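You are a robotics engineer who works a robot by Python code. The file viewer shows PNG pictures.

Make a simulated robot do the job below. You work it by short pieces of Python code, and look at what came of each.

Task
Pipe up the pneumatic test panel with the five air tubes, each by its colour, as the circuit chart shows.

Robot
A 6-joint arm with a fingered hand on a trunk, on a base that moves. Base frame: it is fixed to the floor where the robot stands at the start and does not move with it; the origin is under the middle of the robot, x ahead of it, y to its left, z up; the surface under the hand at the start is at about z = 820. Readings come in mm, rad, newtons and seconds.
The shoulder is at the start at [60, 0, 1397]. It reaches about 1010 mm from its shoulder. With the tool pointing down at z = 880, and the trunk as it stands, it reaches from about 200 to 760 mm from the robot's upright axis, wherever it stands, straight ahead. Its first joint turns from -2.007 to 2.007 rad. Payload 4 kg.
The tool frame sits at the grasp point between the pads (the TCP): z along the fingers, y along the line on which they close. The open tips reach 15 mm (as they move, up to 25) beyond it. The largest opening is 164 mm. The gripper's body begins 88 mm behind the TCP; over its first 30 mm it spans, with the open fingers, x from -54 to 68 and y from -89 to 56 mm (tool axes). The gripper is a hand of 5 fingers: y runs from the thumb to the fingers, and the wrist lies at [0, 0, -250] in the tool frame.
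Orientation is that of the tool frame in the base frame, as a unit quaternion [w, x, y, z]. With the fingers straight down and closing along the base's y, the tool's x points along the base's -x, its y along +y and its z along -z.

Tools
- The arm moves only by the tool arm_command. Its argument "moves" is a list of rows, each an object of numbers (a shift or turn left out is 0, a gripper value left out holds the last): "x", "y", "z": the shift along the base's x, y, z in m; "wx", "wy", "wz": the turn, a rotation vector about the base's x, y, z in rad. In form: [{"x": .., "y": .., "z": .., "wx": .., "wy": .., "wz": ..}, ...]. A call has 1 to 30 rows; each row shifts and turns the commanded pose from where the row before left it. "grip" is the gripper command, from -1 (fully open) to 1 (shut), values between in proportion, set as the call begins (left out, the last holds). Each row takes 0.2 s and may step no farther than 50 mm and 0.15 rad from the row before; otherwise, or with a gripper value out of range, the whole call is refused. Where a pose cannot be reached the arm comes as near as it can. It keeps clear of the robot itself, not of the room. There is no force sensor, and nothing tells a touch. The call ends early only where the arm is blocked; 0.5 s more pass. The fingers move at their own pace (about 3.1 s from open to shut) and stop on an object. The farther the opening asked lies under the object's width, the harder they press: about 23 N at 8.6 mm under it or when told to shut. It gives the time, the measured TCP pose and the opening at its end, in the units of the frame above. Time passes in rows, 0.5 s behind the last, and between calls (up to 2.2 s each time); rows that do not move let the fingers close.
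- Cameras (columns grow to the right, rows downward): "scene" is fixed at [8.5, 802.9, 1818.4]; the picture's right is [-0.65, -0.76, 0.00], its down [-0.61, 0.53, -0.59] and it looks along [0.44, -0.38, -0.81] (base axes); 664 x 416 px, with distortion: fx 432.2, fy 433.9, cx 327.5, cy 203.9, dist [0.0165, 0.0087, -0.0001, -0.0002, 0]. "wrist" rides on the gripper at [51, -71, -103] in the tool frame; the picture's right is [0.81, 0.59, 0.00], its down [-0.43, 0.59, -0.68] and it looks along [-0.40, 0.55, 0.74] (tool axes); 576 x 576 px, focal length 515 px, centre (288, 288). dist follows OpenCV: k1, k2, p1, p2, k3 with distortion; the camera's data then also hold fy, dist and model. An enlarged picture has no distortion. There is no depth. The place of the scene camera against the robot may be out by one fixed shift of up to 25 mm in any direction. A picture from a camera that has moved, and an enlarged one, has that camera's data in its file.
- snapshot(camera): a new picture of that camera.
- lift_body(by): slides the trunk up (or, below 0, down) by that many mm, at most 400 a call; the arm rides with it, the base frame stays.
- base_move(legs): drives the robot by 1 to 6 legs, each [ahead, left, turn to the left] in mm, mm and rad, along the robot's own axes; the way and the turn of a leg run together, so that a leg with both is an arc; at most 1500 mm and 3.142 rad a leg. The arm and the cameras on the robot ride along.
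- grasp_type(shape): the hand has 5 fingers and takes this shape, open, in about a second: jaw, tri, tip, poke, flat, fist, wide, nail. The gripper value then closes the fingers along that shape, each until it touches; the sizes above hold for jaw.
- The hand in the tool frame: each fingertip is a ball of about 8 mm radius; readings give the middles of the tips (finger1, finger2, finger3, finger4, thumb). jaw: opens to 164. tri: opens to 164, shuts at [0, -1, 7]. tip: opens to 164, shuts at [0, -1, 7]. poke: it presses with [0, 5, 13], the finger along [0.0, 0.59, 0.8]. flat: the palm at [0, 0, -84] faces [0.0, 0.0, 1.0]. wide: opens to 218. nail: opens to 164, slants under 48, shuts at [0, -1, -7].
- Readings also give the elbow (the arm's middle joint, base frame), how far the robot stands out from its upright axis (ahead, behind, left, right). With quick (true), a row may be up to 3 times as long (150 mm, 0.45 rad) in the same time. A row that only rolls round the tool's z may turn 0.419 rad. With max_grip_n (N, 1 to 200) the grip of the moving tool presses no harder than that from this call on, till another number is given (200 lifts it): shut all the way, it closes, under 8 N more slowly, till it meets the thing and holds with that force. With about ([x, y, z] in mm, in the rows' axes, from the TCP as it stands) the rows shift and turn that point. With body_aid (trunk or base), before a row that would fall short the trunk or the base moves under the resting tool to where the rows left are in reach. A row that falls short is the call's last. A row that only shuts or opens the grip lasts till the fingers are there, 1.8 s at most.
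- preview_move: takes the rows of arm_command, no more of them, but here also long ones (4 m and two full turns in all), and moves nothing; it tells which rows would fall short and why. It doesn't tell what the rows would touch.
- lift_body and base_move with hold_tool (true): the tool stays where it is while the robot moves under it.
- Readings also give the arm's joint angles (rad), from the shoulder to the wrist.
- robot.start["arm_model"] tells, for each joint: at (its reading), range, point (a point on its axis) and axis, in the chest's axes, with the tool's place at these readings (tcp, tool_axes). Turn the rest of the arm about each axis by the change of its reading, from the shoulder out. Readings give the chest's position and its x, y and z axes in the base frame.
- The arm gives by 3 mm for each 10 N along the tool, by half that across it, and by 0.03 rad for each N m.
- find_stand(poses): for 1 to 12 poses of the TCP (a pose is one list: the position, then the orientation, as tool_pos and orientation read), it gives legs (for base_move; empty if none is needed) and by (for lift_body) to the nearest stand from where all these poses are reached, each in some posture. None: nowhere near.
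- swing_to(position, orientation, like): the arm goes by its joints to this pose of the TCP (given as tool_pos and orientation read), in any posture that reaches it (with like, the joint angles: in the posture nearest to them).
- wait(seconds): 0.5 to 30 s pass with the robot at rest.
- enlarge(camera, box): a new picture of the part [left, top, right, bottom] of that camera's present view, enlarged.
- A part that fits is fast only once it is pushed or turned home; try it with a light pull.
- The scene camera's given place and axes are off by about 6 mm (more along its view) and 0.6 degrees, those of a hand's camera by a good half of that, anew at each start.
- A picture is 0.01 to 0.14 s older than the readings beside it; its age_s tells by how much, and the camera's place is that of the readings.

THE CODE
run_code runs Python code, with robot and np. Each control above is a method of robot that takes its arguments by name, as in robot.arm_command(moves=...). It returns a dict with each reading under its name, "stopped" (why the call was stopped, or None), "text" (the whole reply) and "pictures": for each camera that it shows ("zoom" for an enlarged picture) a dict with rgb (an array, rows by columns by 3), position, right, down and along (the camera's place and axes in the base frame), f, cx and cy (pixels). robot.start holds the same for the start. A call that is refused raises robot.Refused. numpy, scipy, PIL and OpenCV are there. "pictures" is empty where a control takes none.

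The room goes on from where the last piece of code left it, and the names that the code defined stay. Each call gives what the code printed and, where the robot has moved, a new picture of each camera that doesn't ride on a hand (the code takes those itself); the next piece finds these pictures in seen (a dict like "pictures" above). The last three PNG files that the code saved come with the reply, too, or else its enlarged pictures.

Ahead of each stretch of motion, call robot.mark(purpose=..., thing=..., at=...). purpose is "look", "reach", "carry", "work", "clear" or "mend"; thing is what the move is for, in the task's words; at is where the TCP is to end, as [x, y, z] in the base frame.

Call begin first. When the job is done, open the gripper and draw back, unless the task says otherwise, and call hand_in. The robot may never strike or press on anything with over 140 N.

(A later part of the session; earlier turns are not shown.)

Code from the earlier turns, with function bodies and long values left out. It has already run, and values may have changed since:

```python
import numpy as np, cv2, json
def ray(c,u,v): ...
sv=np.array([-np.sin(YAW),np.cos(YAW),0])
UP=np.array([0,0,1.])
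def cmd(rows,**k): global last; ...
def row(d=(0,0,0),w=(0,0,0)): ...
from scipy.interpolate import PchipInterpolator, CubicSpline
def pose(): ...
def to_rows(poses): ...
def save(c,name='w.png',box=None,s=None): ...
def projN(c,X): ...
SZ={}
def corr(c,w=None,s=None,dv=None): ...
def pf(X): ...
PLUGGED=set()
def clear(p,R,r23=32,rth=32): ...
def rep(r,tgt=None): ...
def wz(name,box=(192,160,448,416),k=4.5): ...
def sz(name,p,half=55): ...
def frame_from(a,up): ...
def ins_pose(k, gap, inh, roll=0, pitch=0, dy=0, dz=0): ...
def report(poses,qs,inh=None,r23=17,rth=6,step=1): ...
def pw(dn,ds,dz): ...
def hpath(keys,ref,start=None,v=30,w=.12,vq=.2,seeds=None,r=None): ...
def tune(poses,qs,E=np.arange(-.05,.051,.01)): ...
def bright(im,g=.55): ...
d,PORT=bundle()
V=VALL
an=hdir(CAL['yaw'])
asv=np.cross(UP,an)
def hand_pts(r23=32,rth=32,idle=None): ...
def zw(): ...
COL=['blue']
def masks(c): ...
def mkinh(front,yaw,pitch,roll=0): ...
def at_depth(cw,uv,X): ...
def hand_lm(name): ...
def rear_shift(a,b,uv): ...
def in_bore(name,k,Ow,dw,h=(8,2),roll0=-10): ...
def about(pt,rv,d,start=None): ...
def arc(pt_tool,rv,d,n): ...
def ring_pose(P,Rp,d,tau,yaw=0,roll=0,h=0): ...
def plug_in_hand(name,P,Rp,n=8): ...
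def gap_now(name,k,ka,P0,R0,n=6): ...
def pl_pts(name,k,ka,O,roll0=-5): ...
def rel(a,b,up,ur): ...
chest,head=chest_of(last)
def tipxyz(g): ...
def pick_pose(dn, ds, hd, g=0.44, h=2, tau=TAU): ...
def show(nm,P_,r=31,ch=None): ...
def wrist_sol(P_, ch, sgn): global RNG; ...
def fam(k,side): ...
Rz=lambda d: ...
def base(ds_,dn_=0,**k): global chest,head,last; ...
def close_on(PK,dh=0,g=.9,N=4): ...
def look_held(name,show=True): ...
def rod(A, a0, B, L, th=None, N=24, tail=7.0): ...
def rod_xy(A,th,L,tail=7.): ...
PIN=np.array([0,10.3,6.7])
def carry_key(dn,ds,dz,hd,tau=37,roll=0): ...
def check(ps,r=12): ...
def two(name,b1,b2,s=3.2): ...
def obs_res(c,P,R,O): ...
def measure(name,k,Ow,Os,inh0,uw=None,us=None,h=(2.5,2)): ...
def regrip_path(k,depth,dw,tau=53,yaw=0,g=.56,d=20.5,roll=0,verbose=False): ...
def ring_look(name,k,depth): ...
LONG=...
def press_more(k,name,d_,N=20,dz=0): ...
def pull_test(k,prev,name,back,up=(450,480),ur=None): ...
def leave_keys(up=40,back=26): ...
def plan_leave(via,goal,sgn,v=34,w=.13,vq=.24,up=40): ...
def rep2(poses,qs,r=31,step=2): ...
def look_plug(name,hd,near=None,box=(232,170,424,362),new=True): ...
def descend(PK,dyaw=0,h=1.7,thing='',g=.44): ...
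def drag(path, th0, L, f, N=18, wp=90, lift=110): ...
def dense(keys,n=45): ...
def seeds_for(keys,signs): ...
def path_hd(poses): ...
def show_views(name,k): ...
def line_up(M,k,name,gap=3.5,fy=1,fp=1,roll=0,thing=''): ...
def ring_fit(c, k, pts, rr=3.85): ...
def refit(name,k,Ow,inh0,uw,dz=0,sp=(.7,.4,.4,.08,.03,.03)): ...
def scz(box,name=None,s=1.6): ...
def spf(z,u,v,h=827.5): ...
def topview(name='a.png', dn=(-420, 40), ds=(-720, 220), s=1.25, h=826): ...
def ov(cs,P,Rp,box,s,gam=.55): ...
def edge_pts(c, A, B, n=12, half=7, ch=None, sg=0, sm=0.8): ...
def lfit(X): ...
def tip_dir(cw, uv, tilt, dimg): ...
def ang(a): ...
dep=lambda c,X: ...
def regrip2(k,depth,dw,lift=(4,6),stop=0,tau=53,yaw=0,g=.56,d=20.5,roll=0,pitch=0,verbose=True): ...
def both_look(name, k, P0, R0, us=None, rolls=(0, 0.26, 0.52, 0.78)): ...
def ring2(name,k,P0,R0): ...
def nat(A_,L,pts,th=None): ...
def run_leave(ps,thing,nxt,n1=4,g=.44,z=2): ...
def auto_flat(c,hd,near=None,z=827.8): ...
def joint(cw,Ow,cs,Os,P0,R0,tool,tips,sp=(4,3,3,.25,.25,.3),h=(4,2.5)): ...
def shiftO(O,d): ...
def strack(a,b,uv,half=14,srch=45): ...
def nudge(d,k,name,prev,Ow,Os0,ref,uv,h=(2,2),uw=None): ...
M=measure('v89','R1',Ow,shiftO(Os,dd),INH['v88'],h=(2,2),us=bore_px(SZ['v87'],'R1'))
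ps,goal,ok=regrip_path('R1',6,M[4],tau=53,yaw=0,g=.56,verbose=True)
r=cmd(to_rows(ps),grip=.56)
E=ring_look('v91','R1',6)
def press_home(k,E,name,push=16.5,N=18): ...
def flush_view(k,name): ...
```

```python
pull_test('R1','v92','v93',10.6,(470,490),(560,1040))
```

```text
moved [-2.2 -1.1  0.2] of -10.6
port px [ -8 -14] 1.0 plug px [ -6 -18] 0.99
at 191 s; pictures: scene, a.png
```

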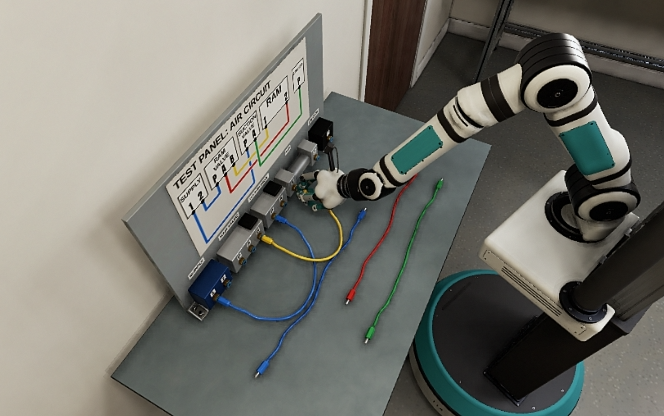

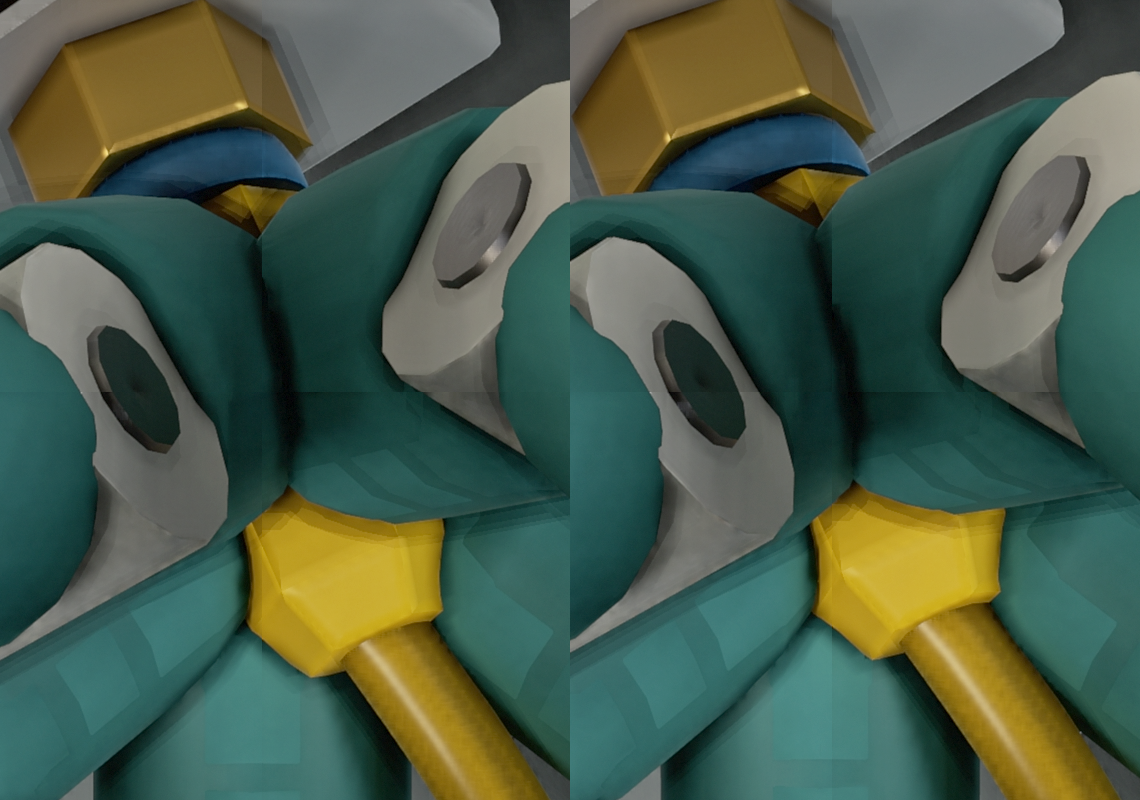

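```python
PLUGGED.add('R1');c=topview('b.png');z=scz((240,350,288,390),'a.png',1.3);z2=scz((300,195,390,285),'c.png',1.7)
```

```text
at 191 s; pictures: b.png, a.png, c.png
```

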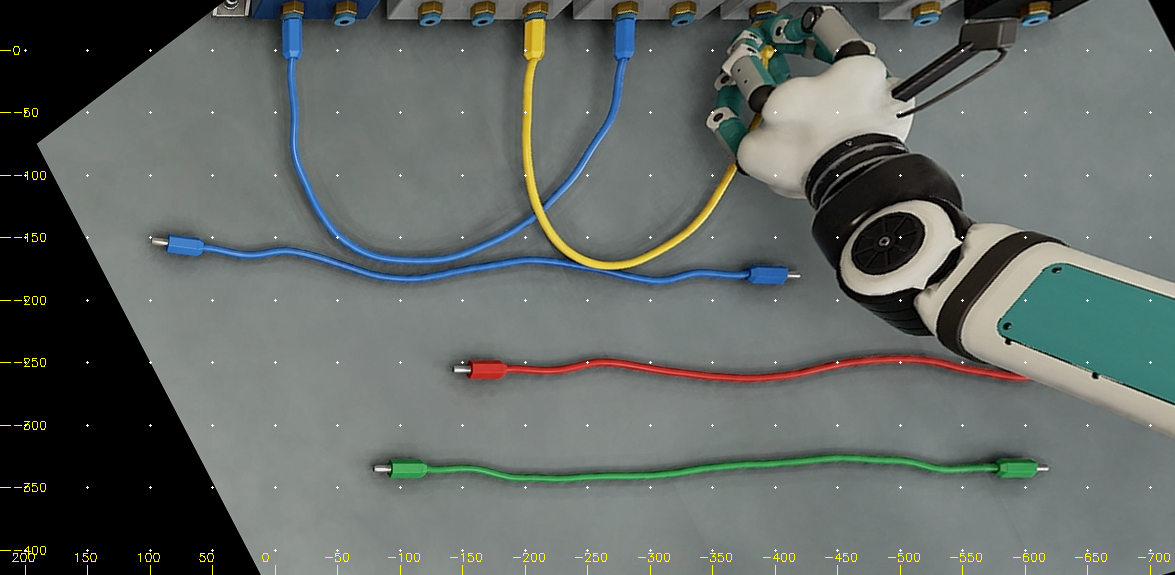

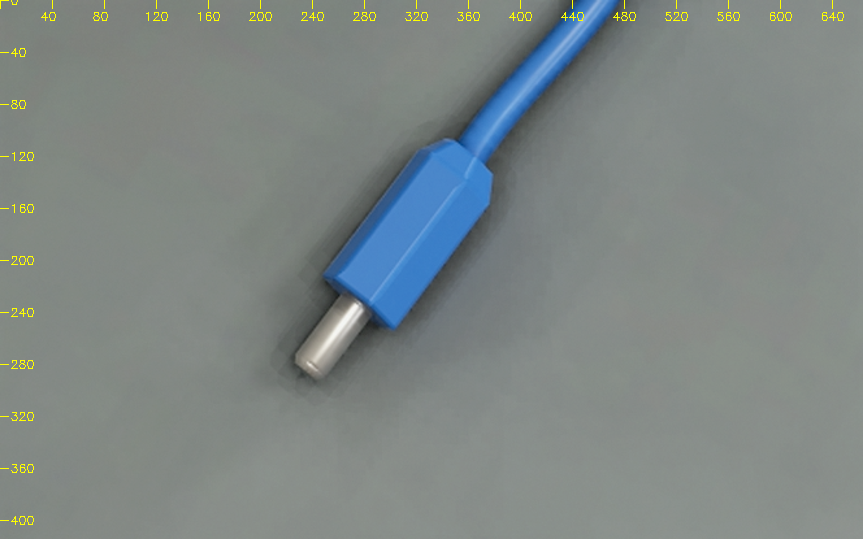

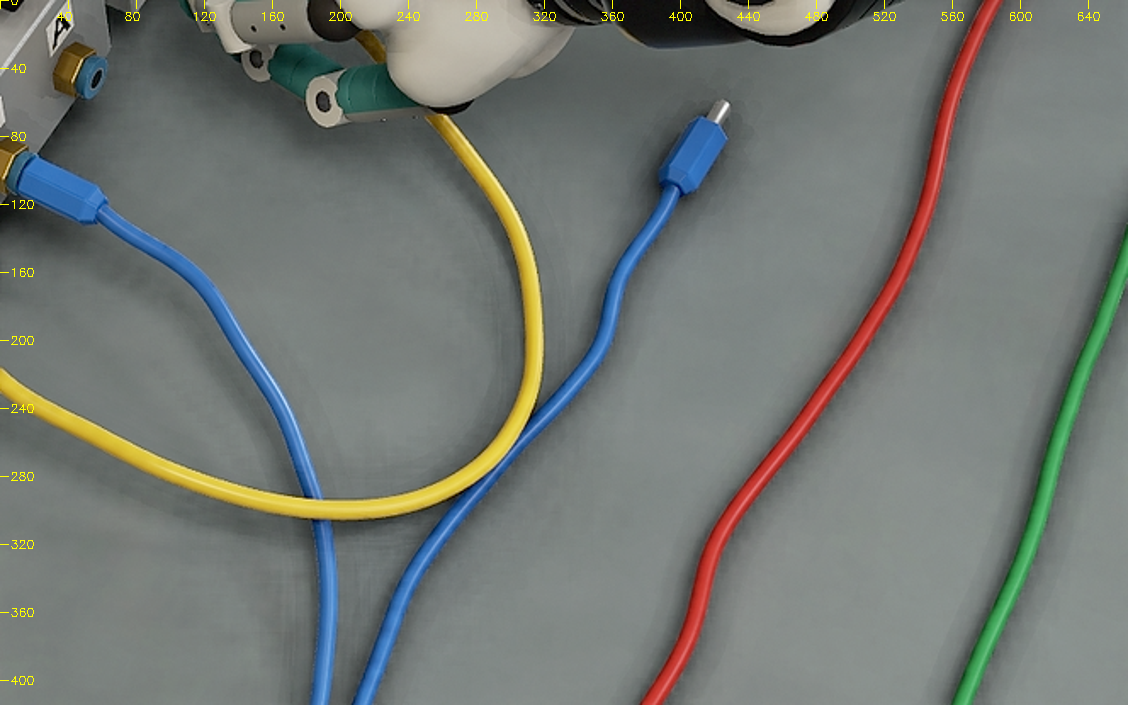

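```python
COL[0]='blue';f_=spf(z,277,234);t_=spf(z,237,283);r_=spf(z,360,118);hd=np.degrees(np.arctan2(*(t_-r_)[[1,0]]));m_=f_-21*(t_-r_)/np.linalg.norm(t_-r_);print(f_,hd,m_)
for db in(0,60,120):
    ch=chest+sv*db;print(db,'pickL',wrist_sol(pick_pose(m_[0],m_[1],hd),ch,1).round(2))
    P_=[ins_pose('S2',-6,mkinh((19,0,-11),0,-10),pitch=np.radians(-7)),ins_pose('S2',-6,mkinh((19,0,-11),8,-20),pitch=np.radians(-7)),ring_pose(PORT['S2'],frame_from(an,UP),20,53),pick_pose(-190,-380,-90),ins_pose('VP',-6,mkinh((19,0,-11),0,-12))]
    print('  ',[None if q is None else q[[3,4,5,6]].round(2).tolist() for q in [wrist_sol(x,ch,-1) for x in P_]])
print(np.degrees(np.arccos(-P_[0][1][2,2])))
Lb=440;thb=np.radians(np.interp(np.arange(18),[0,3,7,12,17],[84,84,88,88,88])+180)
C={'a':[(m_[0],m_[1],hd),(-130,70,72),(-85,45,50),(-55,0,24),(-44,-40,0)],
   'b':[(m_[0],m_[1],hd),(-110,80,66),(-65,55,46),(-47,5,22),(-44,-40,0)],
   'c':[(m_[0],m_[1],hd),(-135,40,68),(-100,-5,42),(-65,-32,15),(-44,-40,0)]}
for k_,v_ in C.items():
    m,X=drag(dense(v_),thb,Lb,3e-7);print(k_,(m[::4]*1000).round(1),'end',(m[-1]*1000).round(1),X[[2,4,6,9,13,17]].round(0).tolist())
```

```text
[-155.2   86.5] 83.05046787883659 [-157.74   65.65]
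0 pickL [-1.14  0.98  0.    1.15  0.73  0.61  1.93]
   [[1.14, 2.21, -0.68, 1.45], [0.81, 2.54, -0.97, 1.21], [1.24, 1.86, -0.67, 1.8], [1.71, 2.55, -1.19, 2.46], [1.26, 2.48, -0.65, 1.17]]
60 pickL [-1.07  0.87  0.    1.36  0.85  0.59  1.74]
   [[1.37, 2.11, -0.58, 1.54], [1.11, 2.49, -0.83, 1.25], [1.45, 1.7, -0.6, 1.95], [1.82, 2.49, -1.12, 2.43], [1.44, 2.43, -0.55, 1.17]]
120 pickL [-0.99  0.78  0.    1.52  0.94  0.59  1.56]
   [[1.54, 1.99, -0.5, 1.63], [1.32, 2.44, -0.72, 1.27], [1.62, 1.53, -0.54, 2.09], [1.9, 2.43, -1.05, 2.4], [1.58, 2.4, -0.46, 1.16]]
44.00000000000001
a [ 0.2  0.6  1.2  0.2 -0.1 -0.1  0.2  0.5  0.9  1.5  2.3  3.3] end 3.3 [[-123.0, -52.0], [-163.0, -80.0], [-190.0, -120.0], [-206.0, -191.0], [-198.0, -289.0], [-182.0, -385.0]]
b [ 0.2  0.7  1.2  1.8  0.8 -0.3  0.1  0.4  0.6  1.   1.5  1.9] end 1.9 [[-123.0, -49.0], [-166.0, -73.0], [-196.0, -111.0], [-214.0, -182.0], [-205.0, -279.0], [-183.0, -374.0]]
c [ 0.2  0.4  0.6  0.7  0.8  0.9  1.   1.8  3.9  6.9 10.1 12.8] end 12.8 [[-118.0, -67.0], [-150.0, -104.0], [-172.0, -147.0], [-191.0, -218.0], [-194.0, -316.0], [-184.0, -413.0]]
at 191 s; pictures: none, as the robot has not moved
```

```python
goal=pick_pose(m_[0],m_[1],hd,h=22);poses,qs=plan_leave([pw(-95,-240,55),pw(-140,-30,35)],goal,1,v=38);rep2(poses,qs);ps=tune(poses,qs,np.arange(-.02,.021,.004))
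```

```text
goal joints [-1.14  0.95  0.    1.16  0.7   0.64  1.96]
0 [ -19. -357.    3.] tau 53 [ 0.82 -0.43  2.61] (np.float64(5.4), 'th', 'box5') low 29
2 [ -38. -358.   22.] tau 52 [ 0.95 -0.41  2.49] (np.float64(17.3), 'f3', 'R1') low 48
4 [ -61. -337.   49.] tau 47 [ 1.16 -0.24  2.21] (np.float64(43.4), 'f2', 'R1') low 76
6 [ -85. -271.   54.] tau 45 [ 1.16 -0.11  2.14] (np.float64(69.0), 'th', 'SP') low 82
8 [-108. -193.   54.] tau 43 [1.14 0.05 2.07] (np.float64(73.4), 'f1', 'VB') low 81
10 [-123. -127.   48.] tau 42 [1.1  0.18 2.02] (np.float64(81.1), 'f1', 'VB') low 76
12 [-135.  -62.   40.] tau 42 [1.03 0.32 1.99] (np.float64(101.4), 'f1', 'S1') low 68
14 [-145.    2.   27.] tau 41 [0.92 0.45 1.97] (np.float64(78.6), 'f1', 'S1') low 55
16 [-152.   59.    2.] tau 39 [0.78 0.57 1.96] (np.float64(75.7), 'f1', 'S1') low 32
18 [-155.   86.  -12.] tau 37 [0.7  0.63 1.96] (np.float64(88.5), 'f1', 'S1') low 19
ok eps [0.0, 0.004, 0.008]
at 191 s; pictures: scene
```

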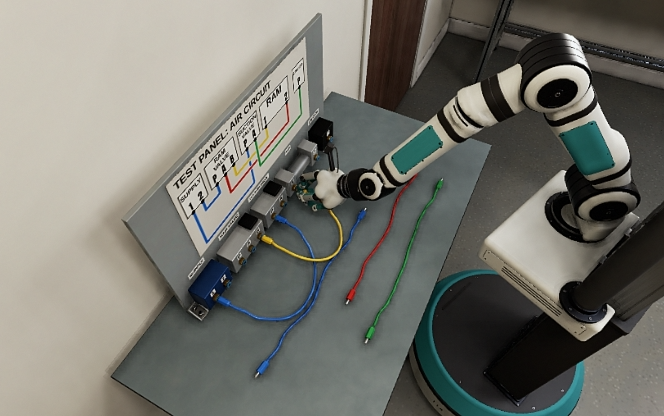

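```python
run_leave(ps,'the yellow tube in '+LONG['R1'],'the second blue tube\'s left plug');PK=look_plug('v94',83)
```

```text
t 196.0 stop None tcp [567.3  571.04 868.1 ] cam-tcp [568.03 569.59 867.85] w 45.8 q [-1.143, 0.935, 0.0, 1.176, 0.705, 0.627, 1.96]
 tips [19.1, 24.1, 7.2] [-19.1, 25.4, 6.2] [0.8, -30.8, 7.3]
 err [-1.5   0.46 -2.12] rot(mrad) [-6.92  3.51  1.14]
[[29.2, -9.5, 7.5], [19.1, 24.1, 7.2], [-19.1, 25.4, 6.2], [-30.1, -10.7, 7.8], [0.8, -30.8, 7.3]]
score 70 pinch place pf [-157.7   64.9  -48.2] heading,pitch,roll [82.5  0.3 -0.4]
 tips rel. to pinch place (fwd,left,up) [[1.9, -17.3, 19.5], [-0.1, 20.8, 19.6]] hand yaw off 0.5
at 196 s; pictures: scene, a.png
```

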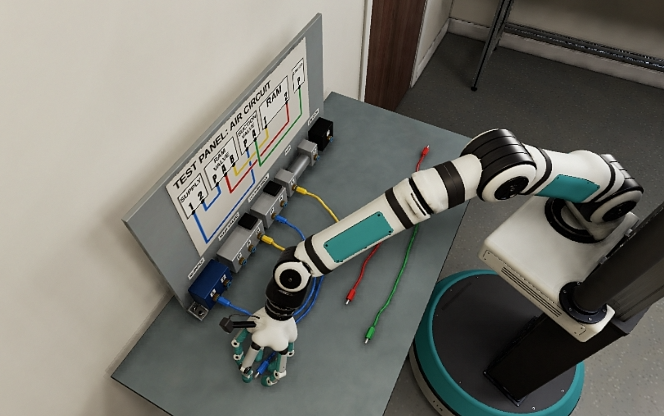

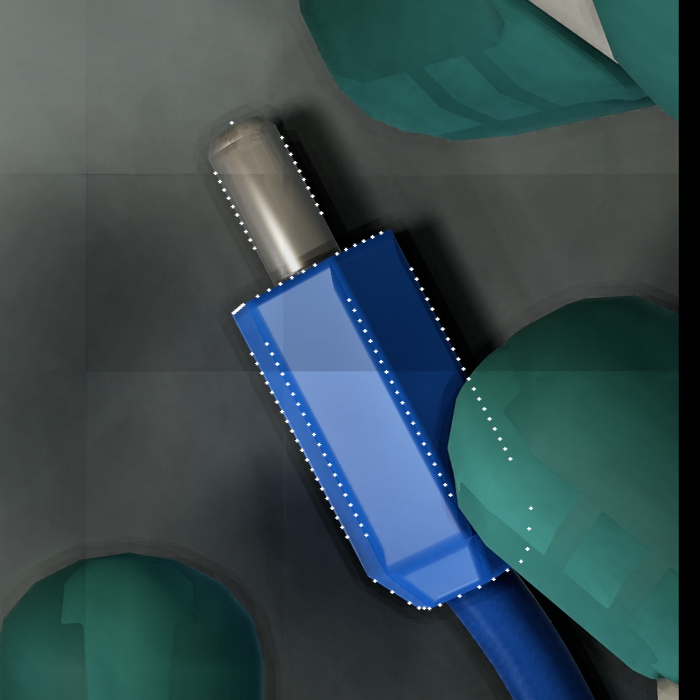

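```python
descend(PK,0,h=1.2,thing='the second blue tube\'s left plug');PK=look_plug('v95',83);print(zw())
```

```text
t 197.3 stop None tcp [570.88 570.57 850.  ] cam-tcp [571.61 569.94 851.39] w 45.8 q [-1.138, 0.962, 0.0, 1.178, 0.747, 0.6, 1.918]
 tips [19.1, 24.1, 7.2] [-19.1, 25.4, 6.2] [0.8, -30.8, 7.3]
 err [1.88 1.59 1.36] rot(mrad) [ 3.67  3.83 -0.39]
score 86 pinch place pf [-157.8   66.8  -48.7] heading,pitch,roll [82.6  0.4  0. ]
 tips rel. to pinch place (fwd,left,up) [[0.9, -21.0, 3.3], [-0.7, 17.2, 3.4]] hand yaw off -0.3
[851.  831.  831.2 851.8 864.2]
at 197 s; pictures: scene, a.png
```

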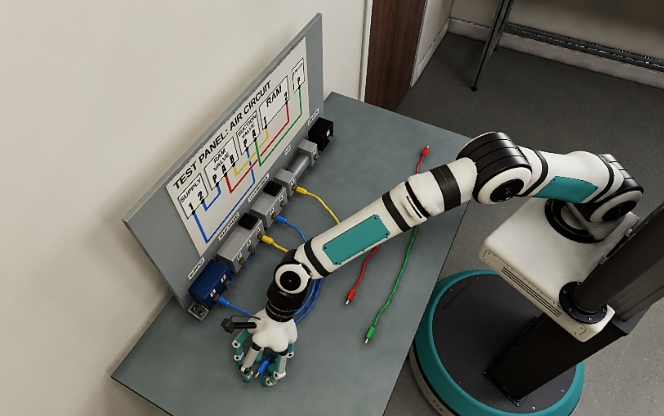

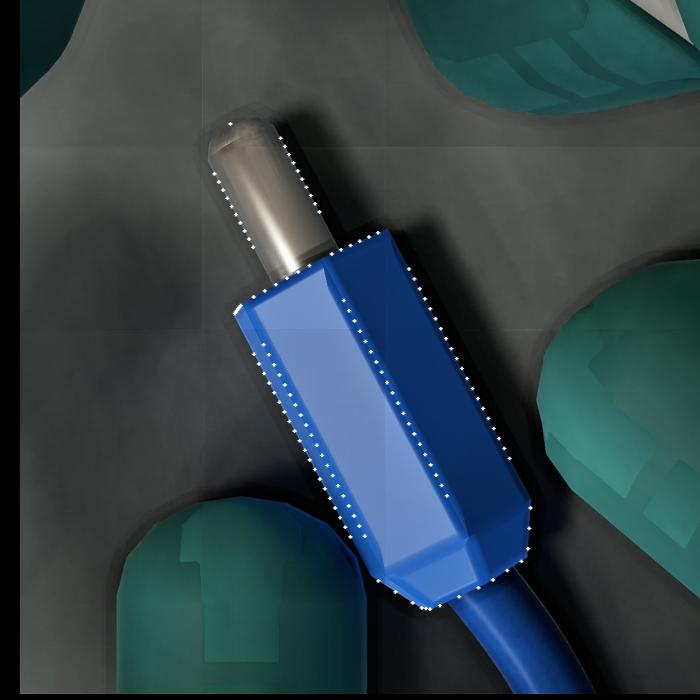

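```python
robot.mark(purpose='reach',thing='pinch the second blue tube\'s left plug',at=(pose()[0]-UP*10).tolist());close_on(PK,dh=.3);look_held('v96')
inh0=mkinh((19,.5,-10.7),0,-11);goal=ins_pose('S2',10,inh0,roll=np.radians(-4),pitch=np.radians(-9));print(np.degrees(np.arccos(-goal[1][2,2])),pf(goal[0]+goal[1]@PIN))
keys=[carry_key(-154,67,-35,81,39.5),carry_key(-112,77,-14,66,44,1),pw(-74,52,4),pw(-53,8,15),pw(-46,-27,11),goal]
sd=seeds_for(keys,[1,1,0,0,0,-1]);poses,qs=hpath(keys,PIN,seeds=sd,v=22,w=.12,vq=.2);report(poses,qs,inh0)
m,X=drag(dense(path_hd(poses)),thb,Lb,3e-7);print((m[::3]*1000).round(1))
```

```text
t 198.8 stop None tcp [566.74 561.89 839.9 ] cam-tcp [567.45 560.36 840.74] w 15.2 q [-1.134, 0.951, 0.0, 1.225, 0.787, 0.576, 1.868]
 tips [13.3, 10.0, 5.8] [-11.3, 9.6, 5.7] [-0.1, -12.8, 4.5]
[[10.1, -4.4, 3.9], [13.3, 10.0, 5.8], [-11.3, 9.6, 5.7], [-10.3, -3.7, 4.2], [-0.1, -12.8, 4.5]] [840.3 830.  830.4 839.7 844.9]
45.15750253840037 [[-44.49 -40.77  -2.82]]
[[0.84, 0.56, 1.83], [0.85, 0.39, 2.05], None, None, None, [2.11, -0.59, 1.61]]
0 [-156.   89.  -49.] [83. -1.  0.] [-1.13  0.96  1.21  0.77  0.58  1.88] 85.9 f1 S1
1 [-154.   89.  -43.] [82. -3.  0.] [-1.13  0.95  1.23  0.82  0.57  1.85] 84.6 f1 S1
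2 [-146.   88.  -32.] [80. -4. -0.] [-1.12  0.93  1.26  0.85  0.53  1.84] 80.4 f1 S1
3 [-130.   93.  -24.] [74. -5.  0.] [-1.13  0.93  1.24  0.85  0.48  1.93] 71.6 f1 S1
4 [-112.   97.  -17.] [68. -7.  1.] [-1.13  0.94  1.22  0.85  0.42  2.02] 62.3 f1 S1
5 [-95.  92.  -9.] [64. -9. -0.] [-1.13  0.92  1.25  0.86  0.33  2.04] 54.5 f1 S1
6 [-78.  82.  -1.] [ 59. -11.  -2.] [-1.13  0.9   1.29  0.9   0.23  2.04] 47.0 f1 S1
7 [-64.  71.   5.] [ 54. -13.  -2.] [-1.13  0.88  1.33  0.98  0.14  2.03] 39.0 f1 S1
8 [-54.  60.  10.] [ 48. -15.  -1.] [-1.13  0.86  1.37  1.07  0.05  2.02] 31.5 f1 S1
9 [-44.  42.  16.] [ 40. -17.   1.] [-1.14  0.84  1.41  1.2  -0.05  1.99] 23.0 f2 S1
10 [-39.  29.  18.] [ 34. -17.   2.] [-1.15  0.82  1.43  1.31 -0.13  1.96] 17.9 f2 S1
11 [-34.  16.  19.] [ 28. -17.   3.] [-1.16  0.82  1.44  1.43 -0.21  1.92] 15.4 f1 S1
12 [-30.   3.  18.] [ 22. -17.   3.] [-1.17  0.82  1.44  1.56 -0.28  1.88] 16.4 f1 S1
13 [-28. -10.  16.] [ 16. -16.   4.] [-1.18  0.82  1.43  1.69 -0.36  1.83] 16.7 f4 S1
14 [-26. -22.  14.] [ 10. -14.   4.] [-1.19  0.83  1.4   1.83 -0.44  1.76] 16.6 f4 S1
15 [-24. -31.   8.] [  5. -12.   4.] [-1.2   0.85  1.35  1.96 -0.51  1.7 ] 16.7 f4 S1
16 [-24. -37.   2.] [  2. -10.   4.] [-1.2   0.88  1.31  2.06 -0.56  1.65] 16.4 f4 S1
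17 [-23. -40.  -2.] [ 0. -9.  4.] [-1.2   0.89  1.29  2.11 -0.59  1.62] 15.9 f4 S1
[ 0.5  0.3  1.3  1.9  0.6 -0.8 -1.3 -1.3 -0.9 -0.4 -0.1  0.4  0.8  1.2  2.1]
at 203 s; pictures: scene, a.png
```

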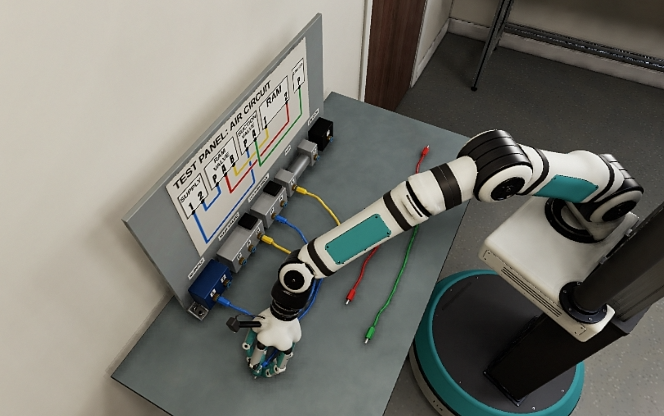

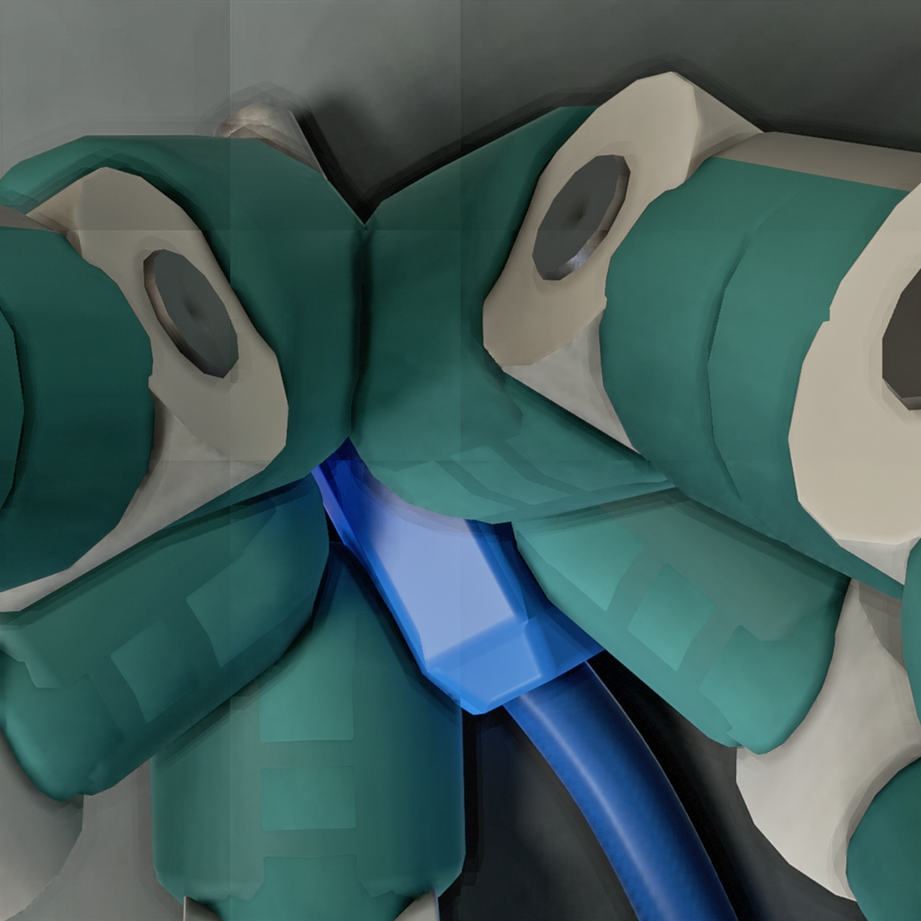

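```python
ps=tune(poses,qs,np.arange(-.03,.031,.004))
if ps:
    robot.mark(purpose='carry',thing='the second blue tube\'s left plug to '+LONG['S2'],at=goal[0].tolist());r=cmd(to_rows(ps));rep(r,goal);print(r['fingertips']);robot.snapshot(camera='wrist');show_views('v97','S2')
```

```text
ok eps [-0.006, -0.002, 0.002, 0.006]
t 211.4 stop None tcp [682.2 444.3 883.5] cam-tcp [682.34 442.34 885.35] w 7.8 q [-1.199, 0.878, 0.0, 1.306, 2.086, -0.586, 1.635]
 tips [7.1, 10.5, 7.4] [-7.0, 10.4, 6.4] [-0.4, -13.5, 6.8]
 err [ 0.4  -2.53 -0.24] rot(mrad) [-5.89 -1.6   4.73]
[[11.9, -4.4, 7.2], [7.1, 10.5, 7.4], [-7.0, 10.4, 6.4], [-12.4, -4.0, 7.6], [-0.4, -13.5, 6.8]]
bores [230.42 233.96] [313.29 198.77]
at 211 s; pictures: scene, a.png, b.png
```

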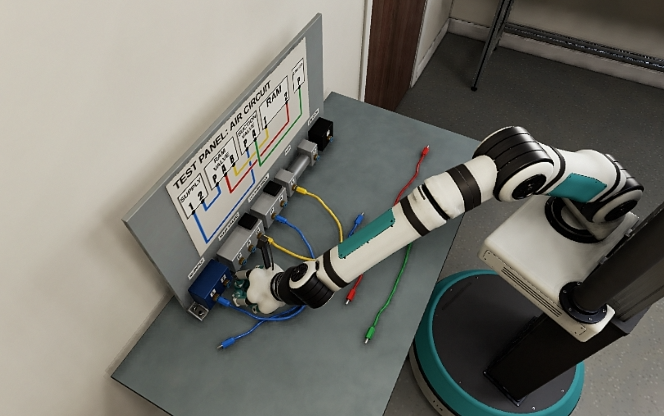

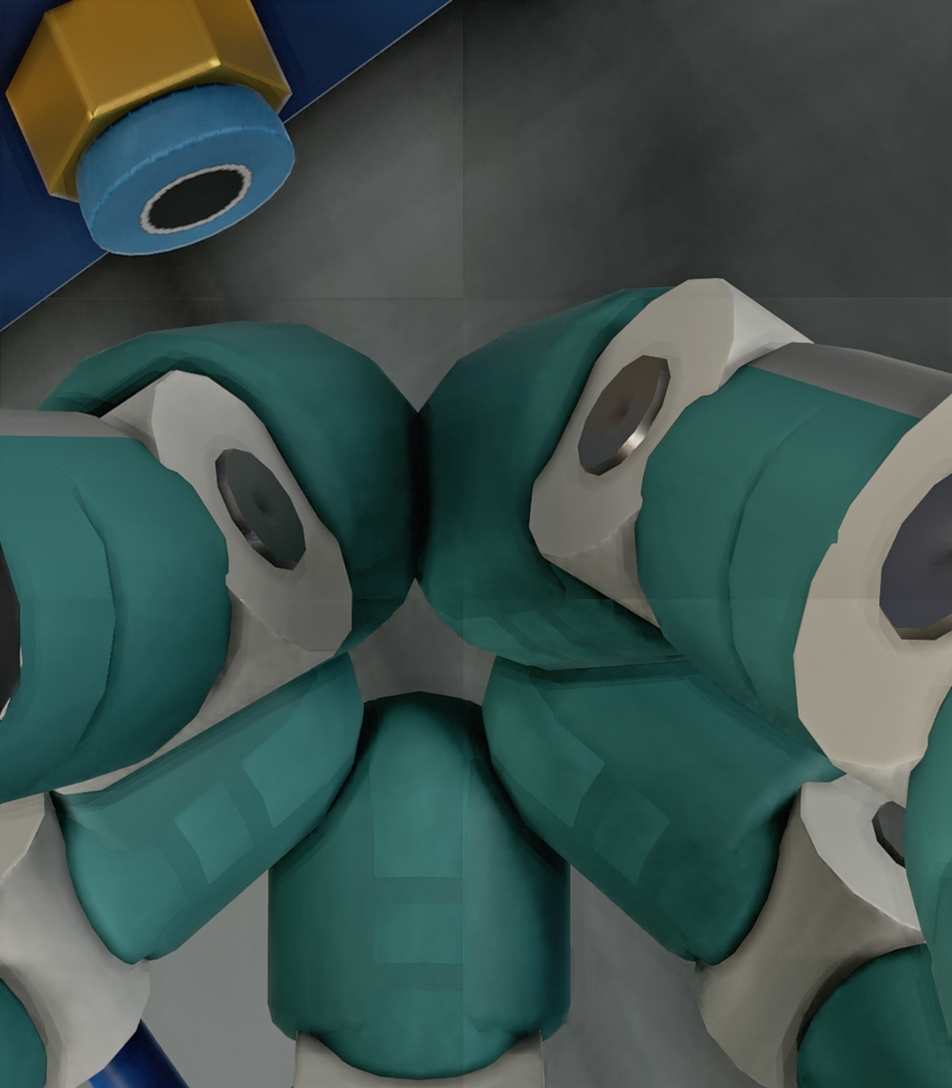

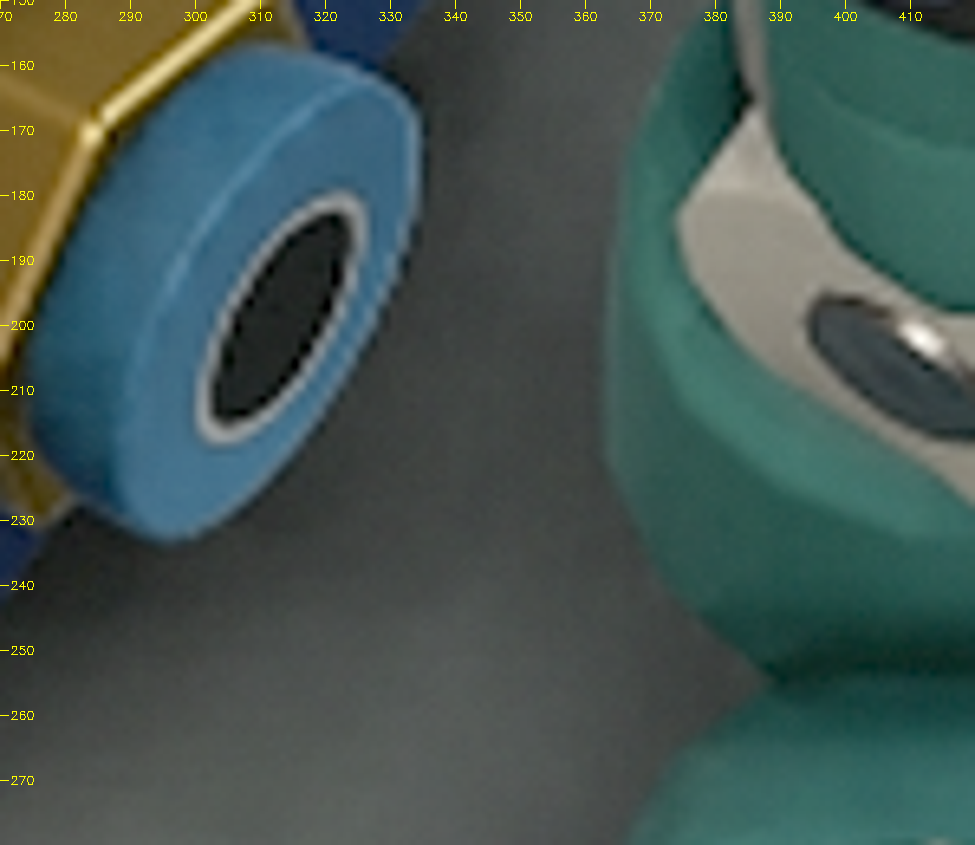

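```python
c=topview('b.png');z=scz((200,290,310,360),'a.png',1.7)
```

```text
at 211 s; pictures: b.png, a.png
```

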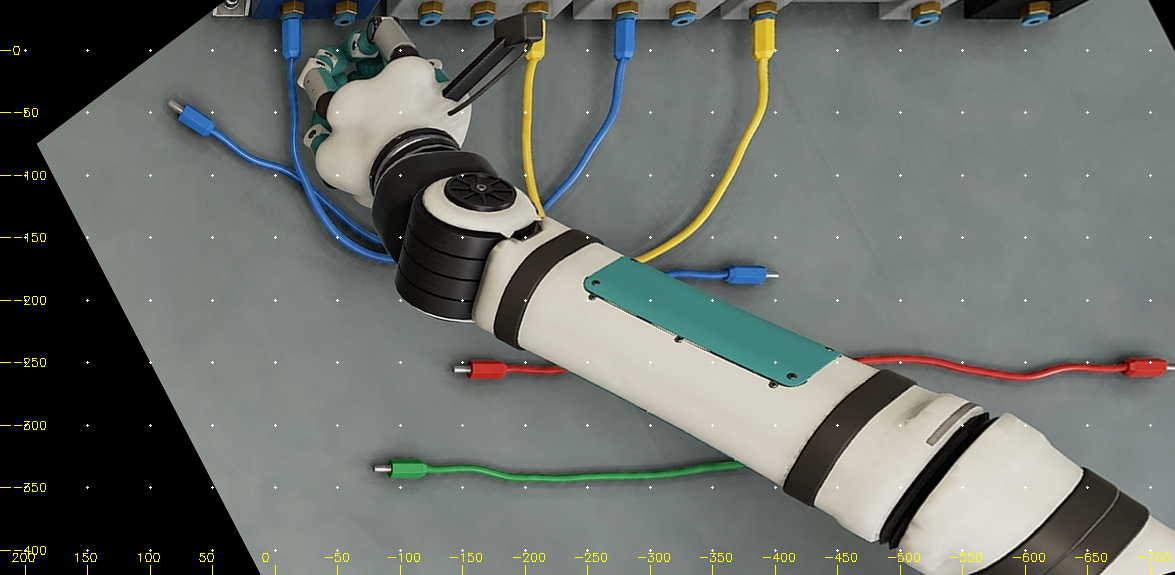

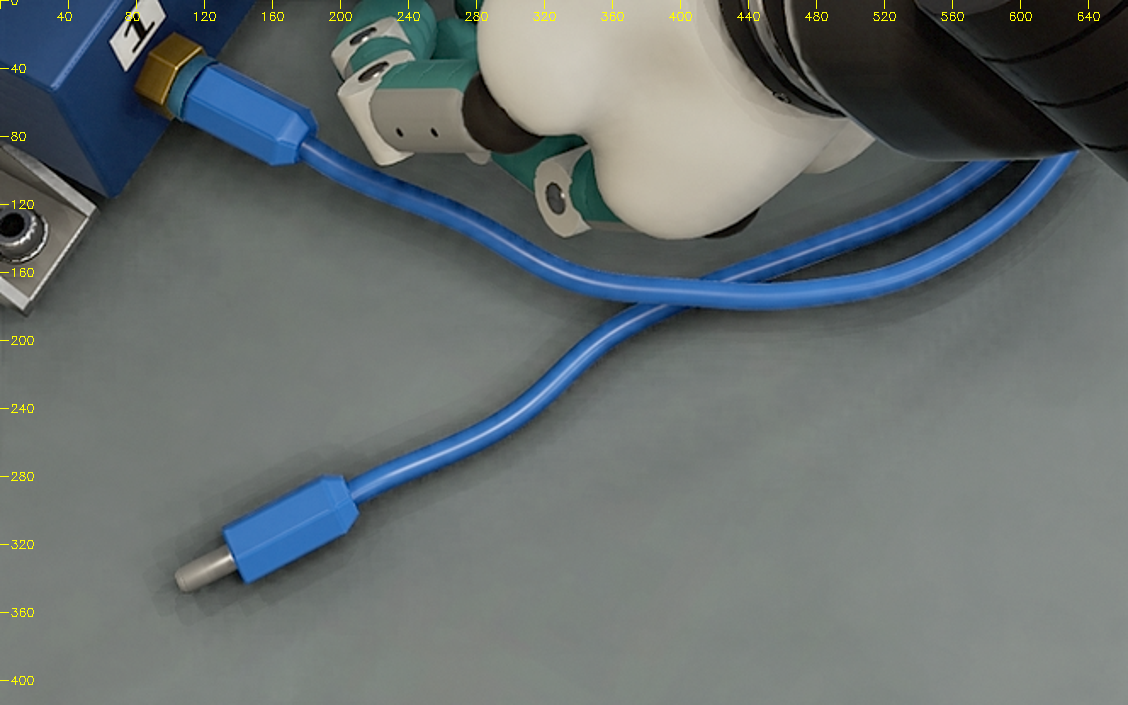

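```python
c=wz('v98',(0,0,576,576),2); save(bright(c['rgb'],.65),'a.png',s=1); print([k for k in SZ], [ (k,V[k]['rgb'].shape) for k in V if V[k]['f']<1700])
```

```text
['p1', 'p2', 'p3', 'p4', 'z2', 'zs', 'b2L', 'rg', 's4', 's5', 's6', 's7', 's9', 's10', 's12', 's13', 's14', 's15', 's16', 's17', 's18', 's19', 's25', 's26', 's32', 's33', 'v34', 'v35', 'v41', 'v46', 'b1R', 'S1done', 'tmp', 'v55', 'v56', 'v57', 'v59', 'v60', 'v66', 'v67', 'v68', 'v69', 'v69b', 'v74', 'v75', 'v76', 'v77', 'v78', 'v78b', 'v79', 'v81', 'v82', 'v87', 'v88', 'v89', 'v90', 'v92', 'v97'] [('v1', (1728, 1728, 3)), ('v2', (1728, 1728, 3)), ('v3', (1728, 1728, 3)), ('v0', (576, 576, 3)), ('v50', (1050, 960, 3)), ('v78c', (948, 948, 3)), ('v98', (1152, 1152, 3))]
at 211 s; pictures: a.png
```

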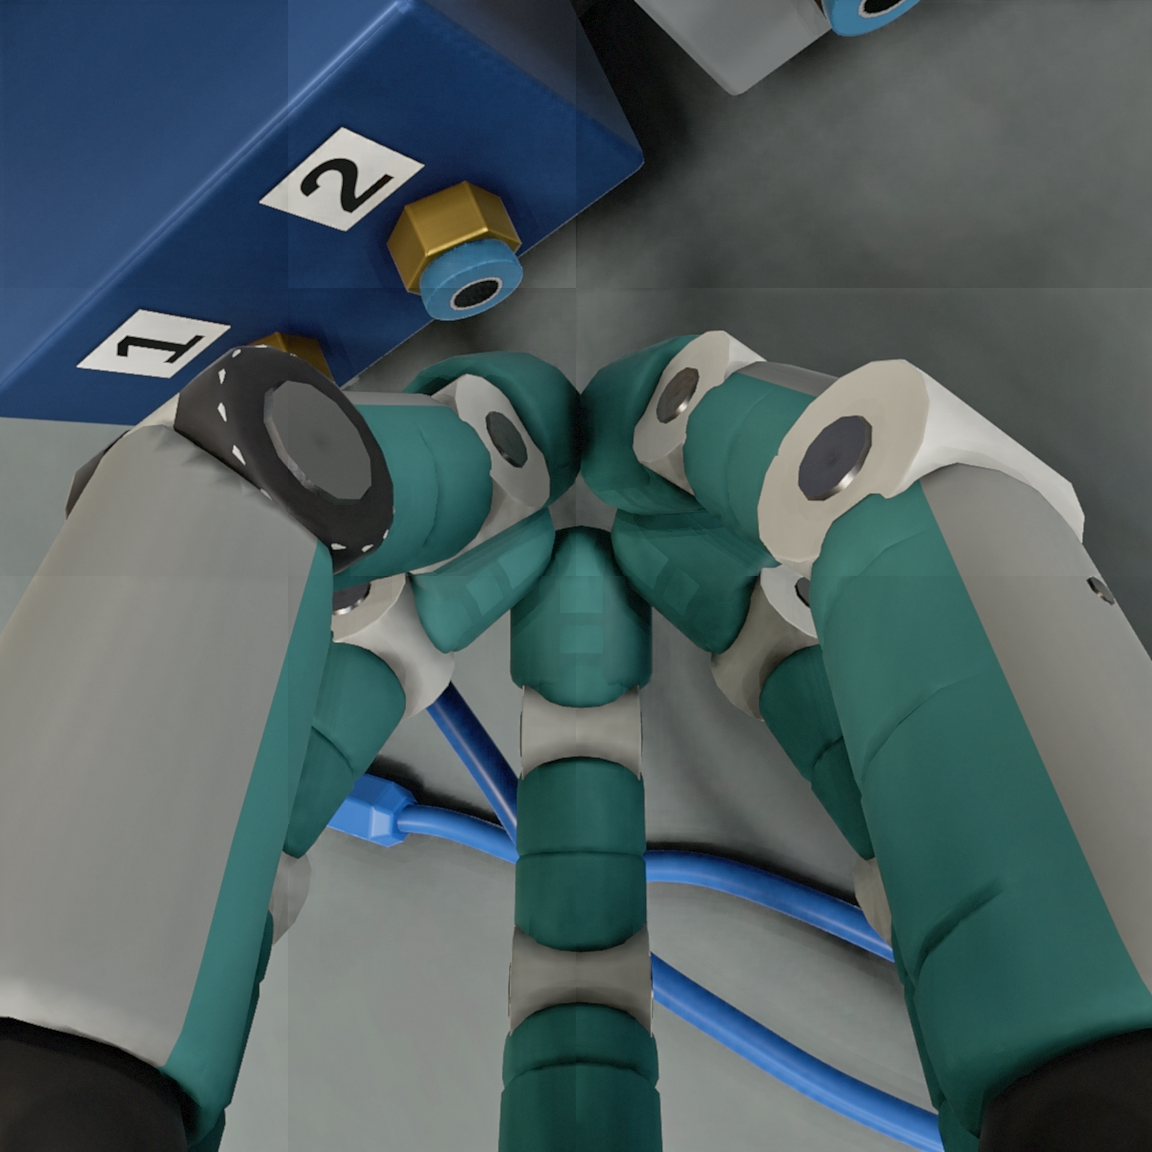

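```python
def cross_curve(cw,uvs,cs,curve):
    cv_=np.array(curve,float);u=np.r_[0,np.cumsum(np.linalg.norm(np.diff(cv_,axis=0),axis=1))];D=CubicSpline(u,cv_)(np.linspace(0,u[-1],600))
    for uv in uvs:
        o,d=ray(cw,*uv);zs=np.arange(815,890,.25);X=o+np.outer((zs-o[2])/d[2],d);e=np.linalg.norm(projN(cs,X)[:,None]-D[None],axis=2).min(1);i=e.argmin();print(uv,pf(X[i])[0].round(1),'above table %.0f'%(X[i][2]-820.8),'err',e[i].round(1))
cross_curve(corr(V['v98']),[(445,700),(505,810),(660,975),(800,1065),(935,1135)],corr(z),[(185,90),(220,108),(260,122),(300,146),(340,165),(400,172),(460,174),(520,166),(580,138),(630,92)])
print('b2');cross_curve(corr(V['v98']),[(420,820),(700,868),(880,938)],corr(z),[(210,288),(260,266),(310,240),(350,202),(380,184),(440,158),(520,128),(585,95)])
print('apex');cross_curve(corr(V['v78c']),[(215,885),(400,830),(580,730)],corr(z),[(400,172),(460,174),(520,166),(580,138),(630,92),(660,50)])
print([spf(z,*u) for u in((108,341),(135,327),(208,292))])
```

```text
(445, 700) [-49.2  -2.2  -6.4] above table 49 err 0.4
(505, 810) [-69.   -4.   -7.4] above table 48 err 0.1
(660, 975) [-103.4  -10.4  -20.2] above table 35 err 0.1
(800, 1065) [-124.9  -23.2  -27.7] above table 28 err 0.4
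(935, 1135) [-142.6  -36.4  -34.7] above table 21 err 0.3
b2
(420, 820) [-66.3  48.4 -49.4] above table 6 err 0.1
(700, 868) [-95.6  -8.1 -52.4] above table 3 err 0.3
(880, 938) [-116.5  -35.8  -50.9] above table 5 err 0.2
apex
(215, 885) [-169.1  -97.1  -54.9] above table 1 err 0.2
(400, 830) [-174.3 -129.2  -61.4] above table -6 err 26.2
(580, 730) [-165.4 -165.3  -61.4] above table -6 err 104.9
[array([-43. ,  84.2]), array([-49. ,  75.1]), array([-66. ,  51.2])]
at 211 s; pictures: none, as the robot has not moved
```

```python
t_,f_,r_=[spf(z,*u) for u in((108,341),(135,327),(208,292))];hd=np.degrees(np.arctan2(*(t_-r_)[[1,0]]));m_=f_-21*(t_-r_)/np.linalg.norm(t_-r_);print(hd,m_)
goal=pick_pose(m_[0],m_[1],hd,h=22)
for sg in(1,-1): print(wrist_sol(goal,chest,sg).round(2))
print(clear(*pick_pose(m_[0],m_[1],hd),31,31))
for x in((-170,60,88),(-175,20,70),(-150,-10,45),(-110,-15,30)): print(x,[wrist_sol(carry_key(x[0],x[1],-35,x[2],42),chest,sg)[4:].round(2) for sg in(1,-1)])
```

```text
55.12467165539782 [-61.01  57.87]
[-1.12  1.08  0.    0.91  0.26  0.53  2.73]
[-1.12  1.08  0.    0.91  3.41 -0.53 -0.41]
(np.float64(14.7), 'f1', 'box0')
(-170, 60, 88) [array([0.99, 0.62, 1.59]), array([ 4.13, -0.62,  4.73])]
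(-175, 20, 70) [array([1.2 , 0.34, 1.59]), array([ 4.34, -0.34,  4.73])]
(-150, -10, 45) [array([-0.26,  0.03,  3.41]), array([ 2.88, -0.03,  0.27])]
(-110, -15, 30) [array([-1.06,  0.22,  4.41]), array([ 2.08, -0.22,  1.27])]
at 211 s; pictures: none, as the robot has not moved
```

```python
poses,qs=hpath([pw(-48,-38,22),pw(-52,5,42),pw(-50,60,15),goal],np.array([0,0,7.]),seeds=[None,None,None,wrist_sol(goal,chest,1)],v=30,w=.13,vq=.24);rep2(poses,qs,step=1);ps=tune(poses,qs,np.arange(-.02,.021,.004))
```

```text
0 [-37. -44.   4.] tau 45 [ 2.1  -0.59  1.62] (np.float64(2.5), 'f4', 'S1') low 31
1 [-39. -43.   9.] tau 46 [ 2.04 -0.55  1.65] (np.float64(6.3), 'f4', 'S1') low 36
2 [-45. -40.  17.] tau 48 [ 1.93 -0.49  1.72] (np.float64(15.5), 'f4', 'S1') low 43
3 [-50. -35.  26.] tau 50 [ 1.77 -0.39  1.82] (np.float64(27.1), 'f4', 'S1') low 51
4 [-52. -23.  34.] tau 52 [ 1.6  -0.29  1.92] (np.float64(37.6), 'f3', 'S1') low 59
5 [-52.  -6.  40.] tau 53 [ 1.43 -0.18  2.03] (np.float64(30.4), 'f2', 'S1') low 64
6 [-52.  10.  42.] tau 53 [ 1.25 -0.07  2.13] (np.float64(23.3), 'f2', 'S1') low 65
7 [-52.  30.  36.] tau 52 [1.02 0.07 2.28] (np.float64(18.2), 'f2', 'S1') low 60
8 [-51.  46.  26.] tau 49 [0.82 0.19 2.39] (np.float64(19.1), 'f2', 'S1') low 51
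9 [-50.  59.  16.] tau 46 [0.63 0.31 2.51] (np.float64(19.8), 'f2', 'S1') low 42
10 [-50.  68.   4.] tau 42 [0.45 0.42 2.62] (np.float64(18.2), 'f1', 'box0') low 32
11 [-50.  72.  -6.] tau 39 [0.33 0.49 2.69] (np.float64(15.2), 'f1', 'box0') low 24
12 [-50.  74. -12.] tau 37 [0.27 0.53 2.73] (np.float64(14.7), 'f1', 'box0') low 19
ok eps [-0.008, -0.004, 0.0]
at 211 s; pictures: scene
```

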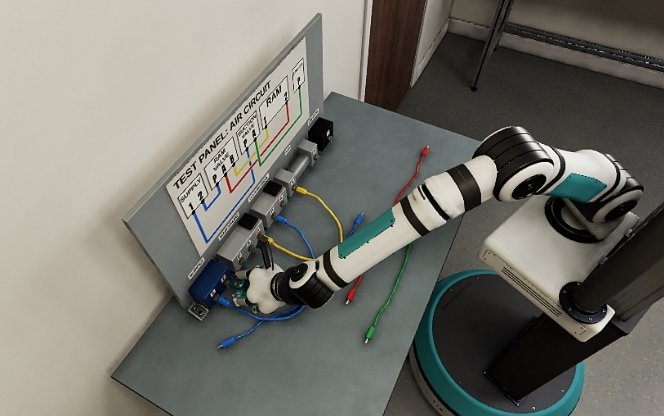

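```python
def curve3(P,n=120):
    P=np.array(P,float);u=np.r_[0,np.cumsum(np.linalg.norm(np.diff(P,axis=0),axis=1))];return PchipInterpolator(u,P)(np.linspace(0,u[-1],n))
TUB={'b1':curve3([(-28,0,-1),(-49,-2,-5),(-69,-4,-8),(-103,-10,-20),(-125,-23,-28),(-143,-36,-35),(-162,-65,-46),(-170,-100,-52),(-165,-150,-48),(-145,-195,-35),(-105,-228,-20),(-60,-248,-5),(-28,-253,0)]),
     'y':curve3([(-28,-185,0),(-70,-184,-6),(-120,-192,-18),(-165,-220,-30),(-186,-260,-36),(-175,-300,-33),(-130,-333,-20),(-70,-354,-6),(-28,-357,0)])}
def tclear(p,R,r=31,rth=None):
    best=(1e9,)
    for nm,X in hand_pts(r,r if rth is None else rth).items():
        Y=pf(X@R.T+p)
        for t,C_ in TUB.items():
            D=np.linalg.norm(Y[:,None]-C_[None],axis=2);i,j=np.unravel_index(D.argmin(),D.shape)
            if D[i,j]-12<best[0]: best=(round(D[i,j]-12,1),nm,t,C_[j].round(0).tolist(),(Y[i]-C_[j]).round(0).tolist())
    return best
for dy in(-30,-20,-10,0,10,20):
    P_=pick_pose(m_[0],m_[1],hd+dy);Pc=pick_pose(m_[0],m_[1],hd+dy,g=.9);print(dy,tclear(*P_),tclear(*Pc,14),clear(*P_,31,31))
```

```text
-30 (np.float64(-0.1), 'f2', 'b1', [-93.0, -7.0, -16.0], [-1.0, 12.0, -0.0]) (np.float64(2.8), 'f2', 'b1', [-99.0, -9.0, -19.0], [-4.0, 14.0, 1.0]) (np.float64(-0.0), 'f1', 'S1')
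-20 (np.float64(-6.5), 'f2', 'b1', [-86.0, -6.0, -13.0], [1.0, 5.0, 1.0]) (np.float64(-6.0), 'f2', 'b1', [-93.0, -7.0, -16.0], [-3.0, 5.0, 1.0]) (np.float64(4.8), 'f1', 'S1')
-10 (np.float64(-10.7), 'f2', 'b1', [-75.0, -5.0, -10.0], [-1.0, -0.0, 1.0]) (np.float64(-9.7), 'f2', 'b1', [-86.0, -6.0, -13.0], [1.0, -1.0, -2.0]) (np.float64(10.6), 'f1', 'S1')
0 (np.float64(-8.4), 'f2', 'b1', [-64.0, -3.0, -7.0], [-1.0, -3.0, -2.0]) (np.float64(-4.3), 'f2', 'b1', [-75.0, -5.0, -10.0], [1.0, -7.0, -2.0]) (np.float64(14.7), 'f1', 'box0')
10 (np.float64(-7.0), 'f2', 'b1', [-53.0, -2.0, -6.0], [-0.0, -4.0, -3.0]) (np.float64(-0.9), 'f2', 'b1', [-64.0, -3.0, -7.0], [3.0, -10.0, -4.0]) (np.float64(15.0), 'f1', 'box0')
20 (np.float64(-7.6), 'f2', 'b1', [-46.0, -2.0, -5.0], [2.0, -4.0, -1.0]) (np.float64(0.2), 'f2', 'b1', [-50.0, -2.0, -5.0], [0.0, -10.0, -6.0]) (np.float64(5.2), 'f2', 'S1')
at 211 s; pictures: none, as the robot has not moved
```

```python
a2=np.array([np.cos(np.radians(hd)),np.sin(np.radians(hd))])
for x in(10,7,4):
  for dy in(-10,0,10,20):
    mm=f_-x*a2;P_=pick_pose(mm[0],mm[1],hd+dy,g=.53);Pc=pick_pose(mm[0],mm[1],hd+dy,g=.9);print(x,dy,tclear(*P_,27.3)[::4],tclear(*Pc,14)[0],clear(*P_,27.3,27.3),wrist_sol((P_[0]+UP*20,P_[1]),chest,1)[3:].round(2))
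```

```text
10 -10 (np.float64(-4.2), [-2.0, 7.0, 2.0]) -6.4 (np.float64(16.3), 'f1', 'S1') [0.87 0.01 0.52 3.12]
10 0 (np.float64(-8.0), [-1.0, 4.0, 0.0]) -10.4 (np.float64(15.1), 'f1', 'box0') [0.85 0.25 0.56 2.75]
10 10 (np.float64(-9.1), [-0.0, 3.0, -1.0]) -7.9 (np.float64(11.2), 'f2', 'S1') [0.78 0.42 0.65 2.45]
10 20 (np.float64(-10.0), [-1.0, 2.0, 0.0]) -6.3 (np.float64(0.7), 'f2', 'S1') [0.65 0.52 0.79 2.23]
7 -10 (np.float64(-2.0), [0.0, 10.0, 2.0]) -4.9 (np.float64(16.5), 'f1', 'box0') [0.84 0.01 0.53 3.12]
7 0 (np.float64(-5.7), [1.0, 6.0, 0.0]) -10.4 (np.float64(15.1), 'f1', 'box0') [0.82 0.24 0.57 2.76]
7 10 (np.float64(-7.6), [0.0, 4.0, 2.0]) -8.9 (np.float64(9.9), 'f2', 'S1') [0.75 0.41 0.66 2.46]
7 20 (np.float64(-7.7), [1.0, 4.0, 0.0]) -8.2 (np.float64(-0.5), 'f2', 'S1') [0.62 0.51 0.8  2.25]
4 -10 (np.float64(-0.0), [-2.0, 12.0, 1.0]) -2.9 (np.float64(15.7), 'f1', 'box0') [0.82 0.01 0.55 3.12]
4 0 (np.float64(-3.5), [-3.0, 7.0, 3.0]) -8.2 (np.float64(15.6), 'f1', 'box0') [0.8  0.24 0.58 2.77]
4 10 (np.float64(-5.7), [-2.0, 6.0, 2.0]) -10.6 (np.float64(8.6), 'f2', 'S1') [0.72 0.41 0.67 2.47]
4 20 (np.float64(-5.8), [-2.0, 5.0, 3.0]) -10.0 (np.float64(-1.9), 'f2', 'S1') [0.58 0.5  0.82 2.26]
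at 211 s; pictures: none, as the robot has not moved
```

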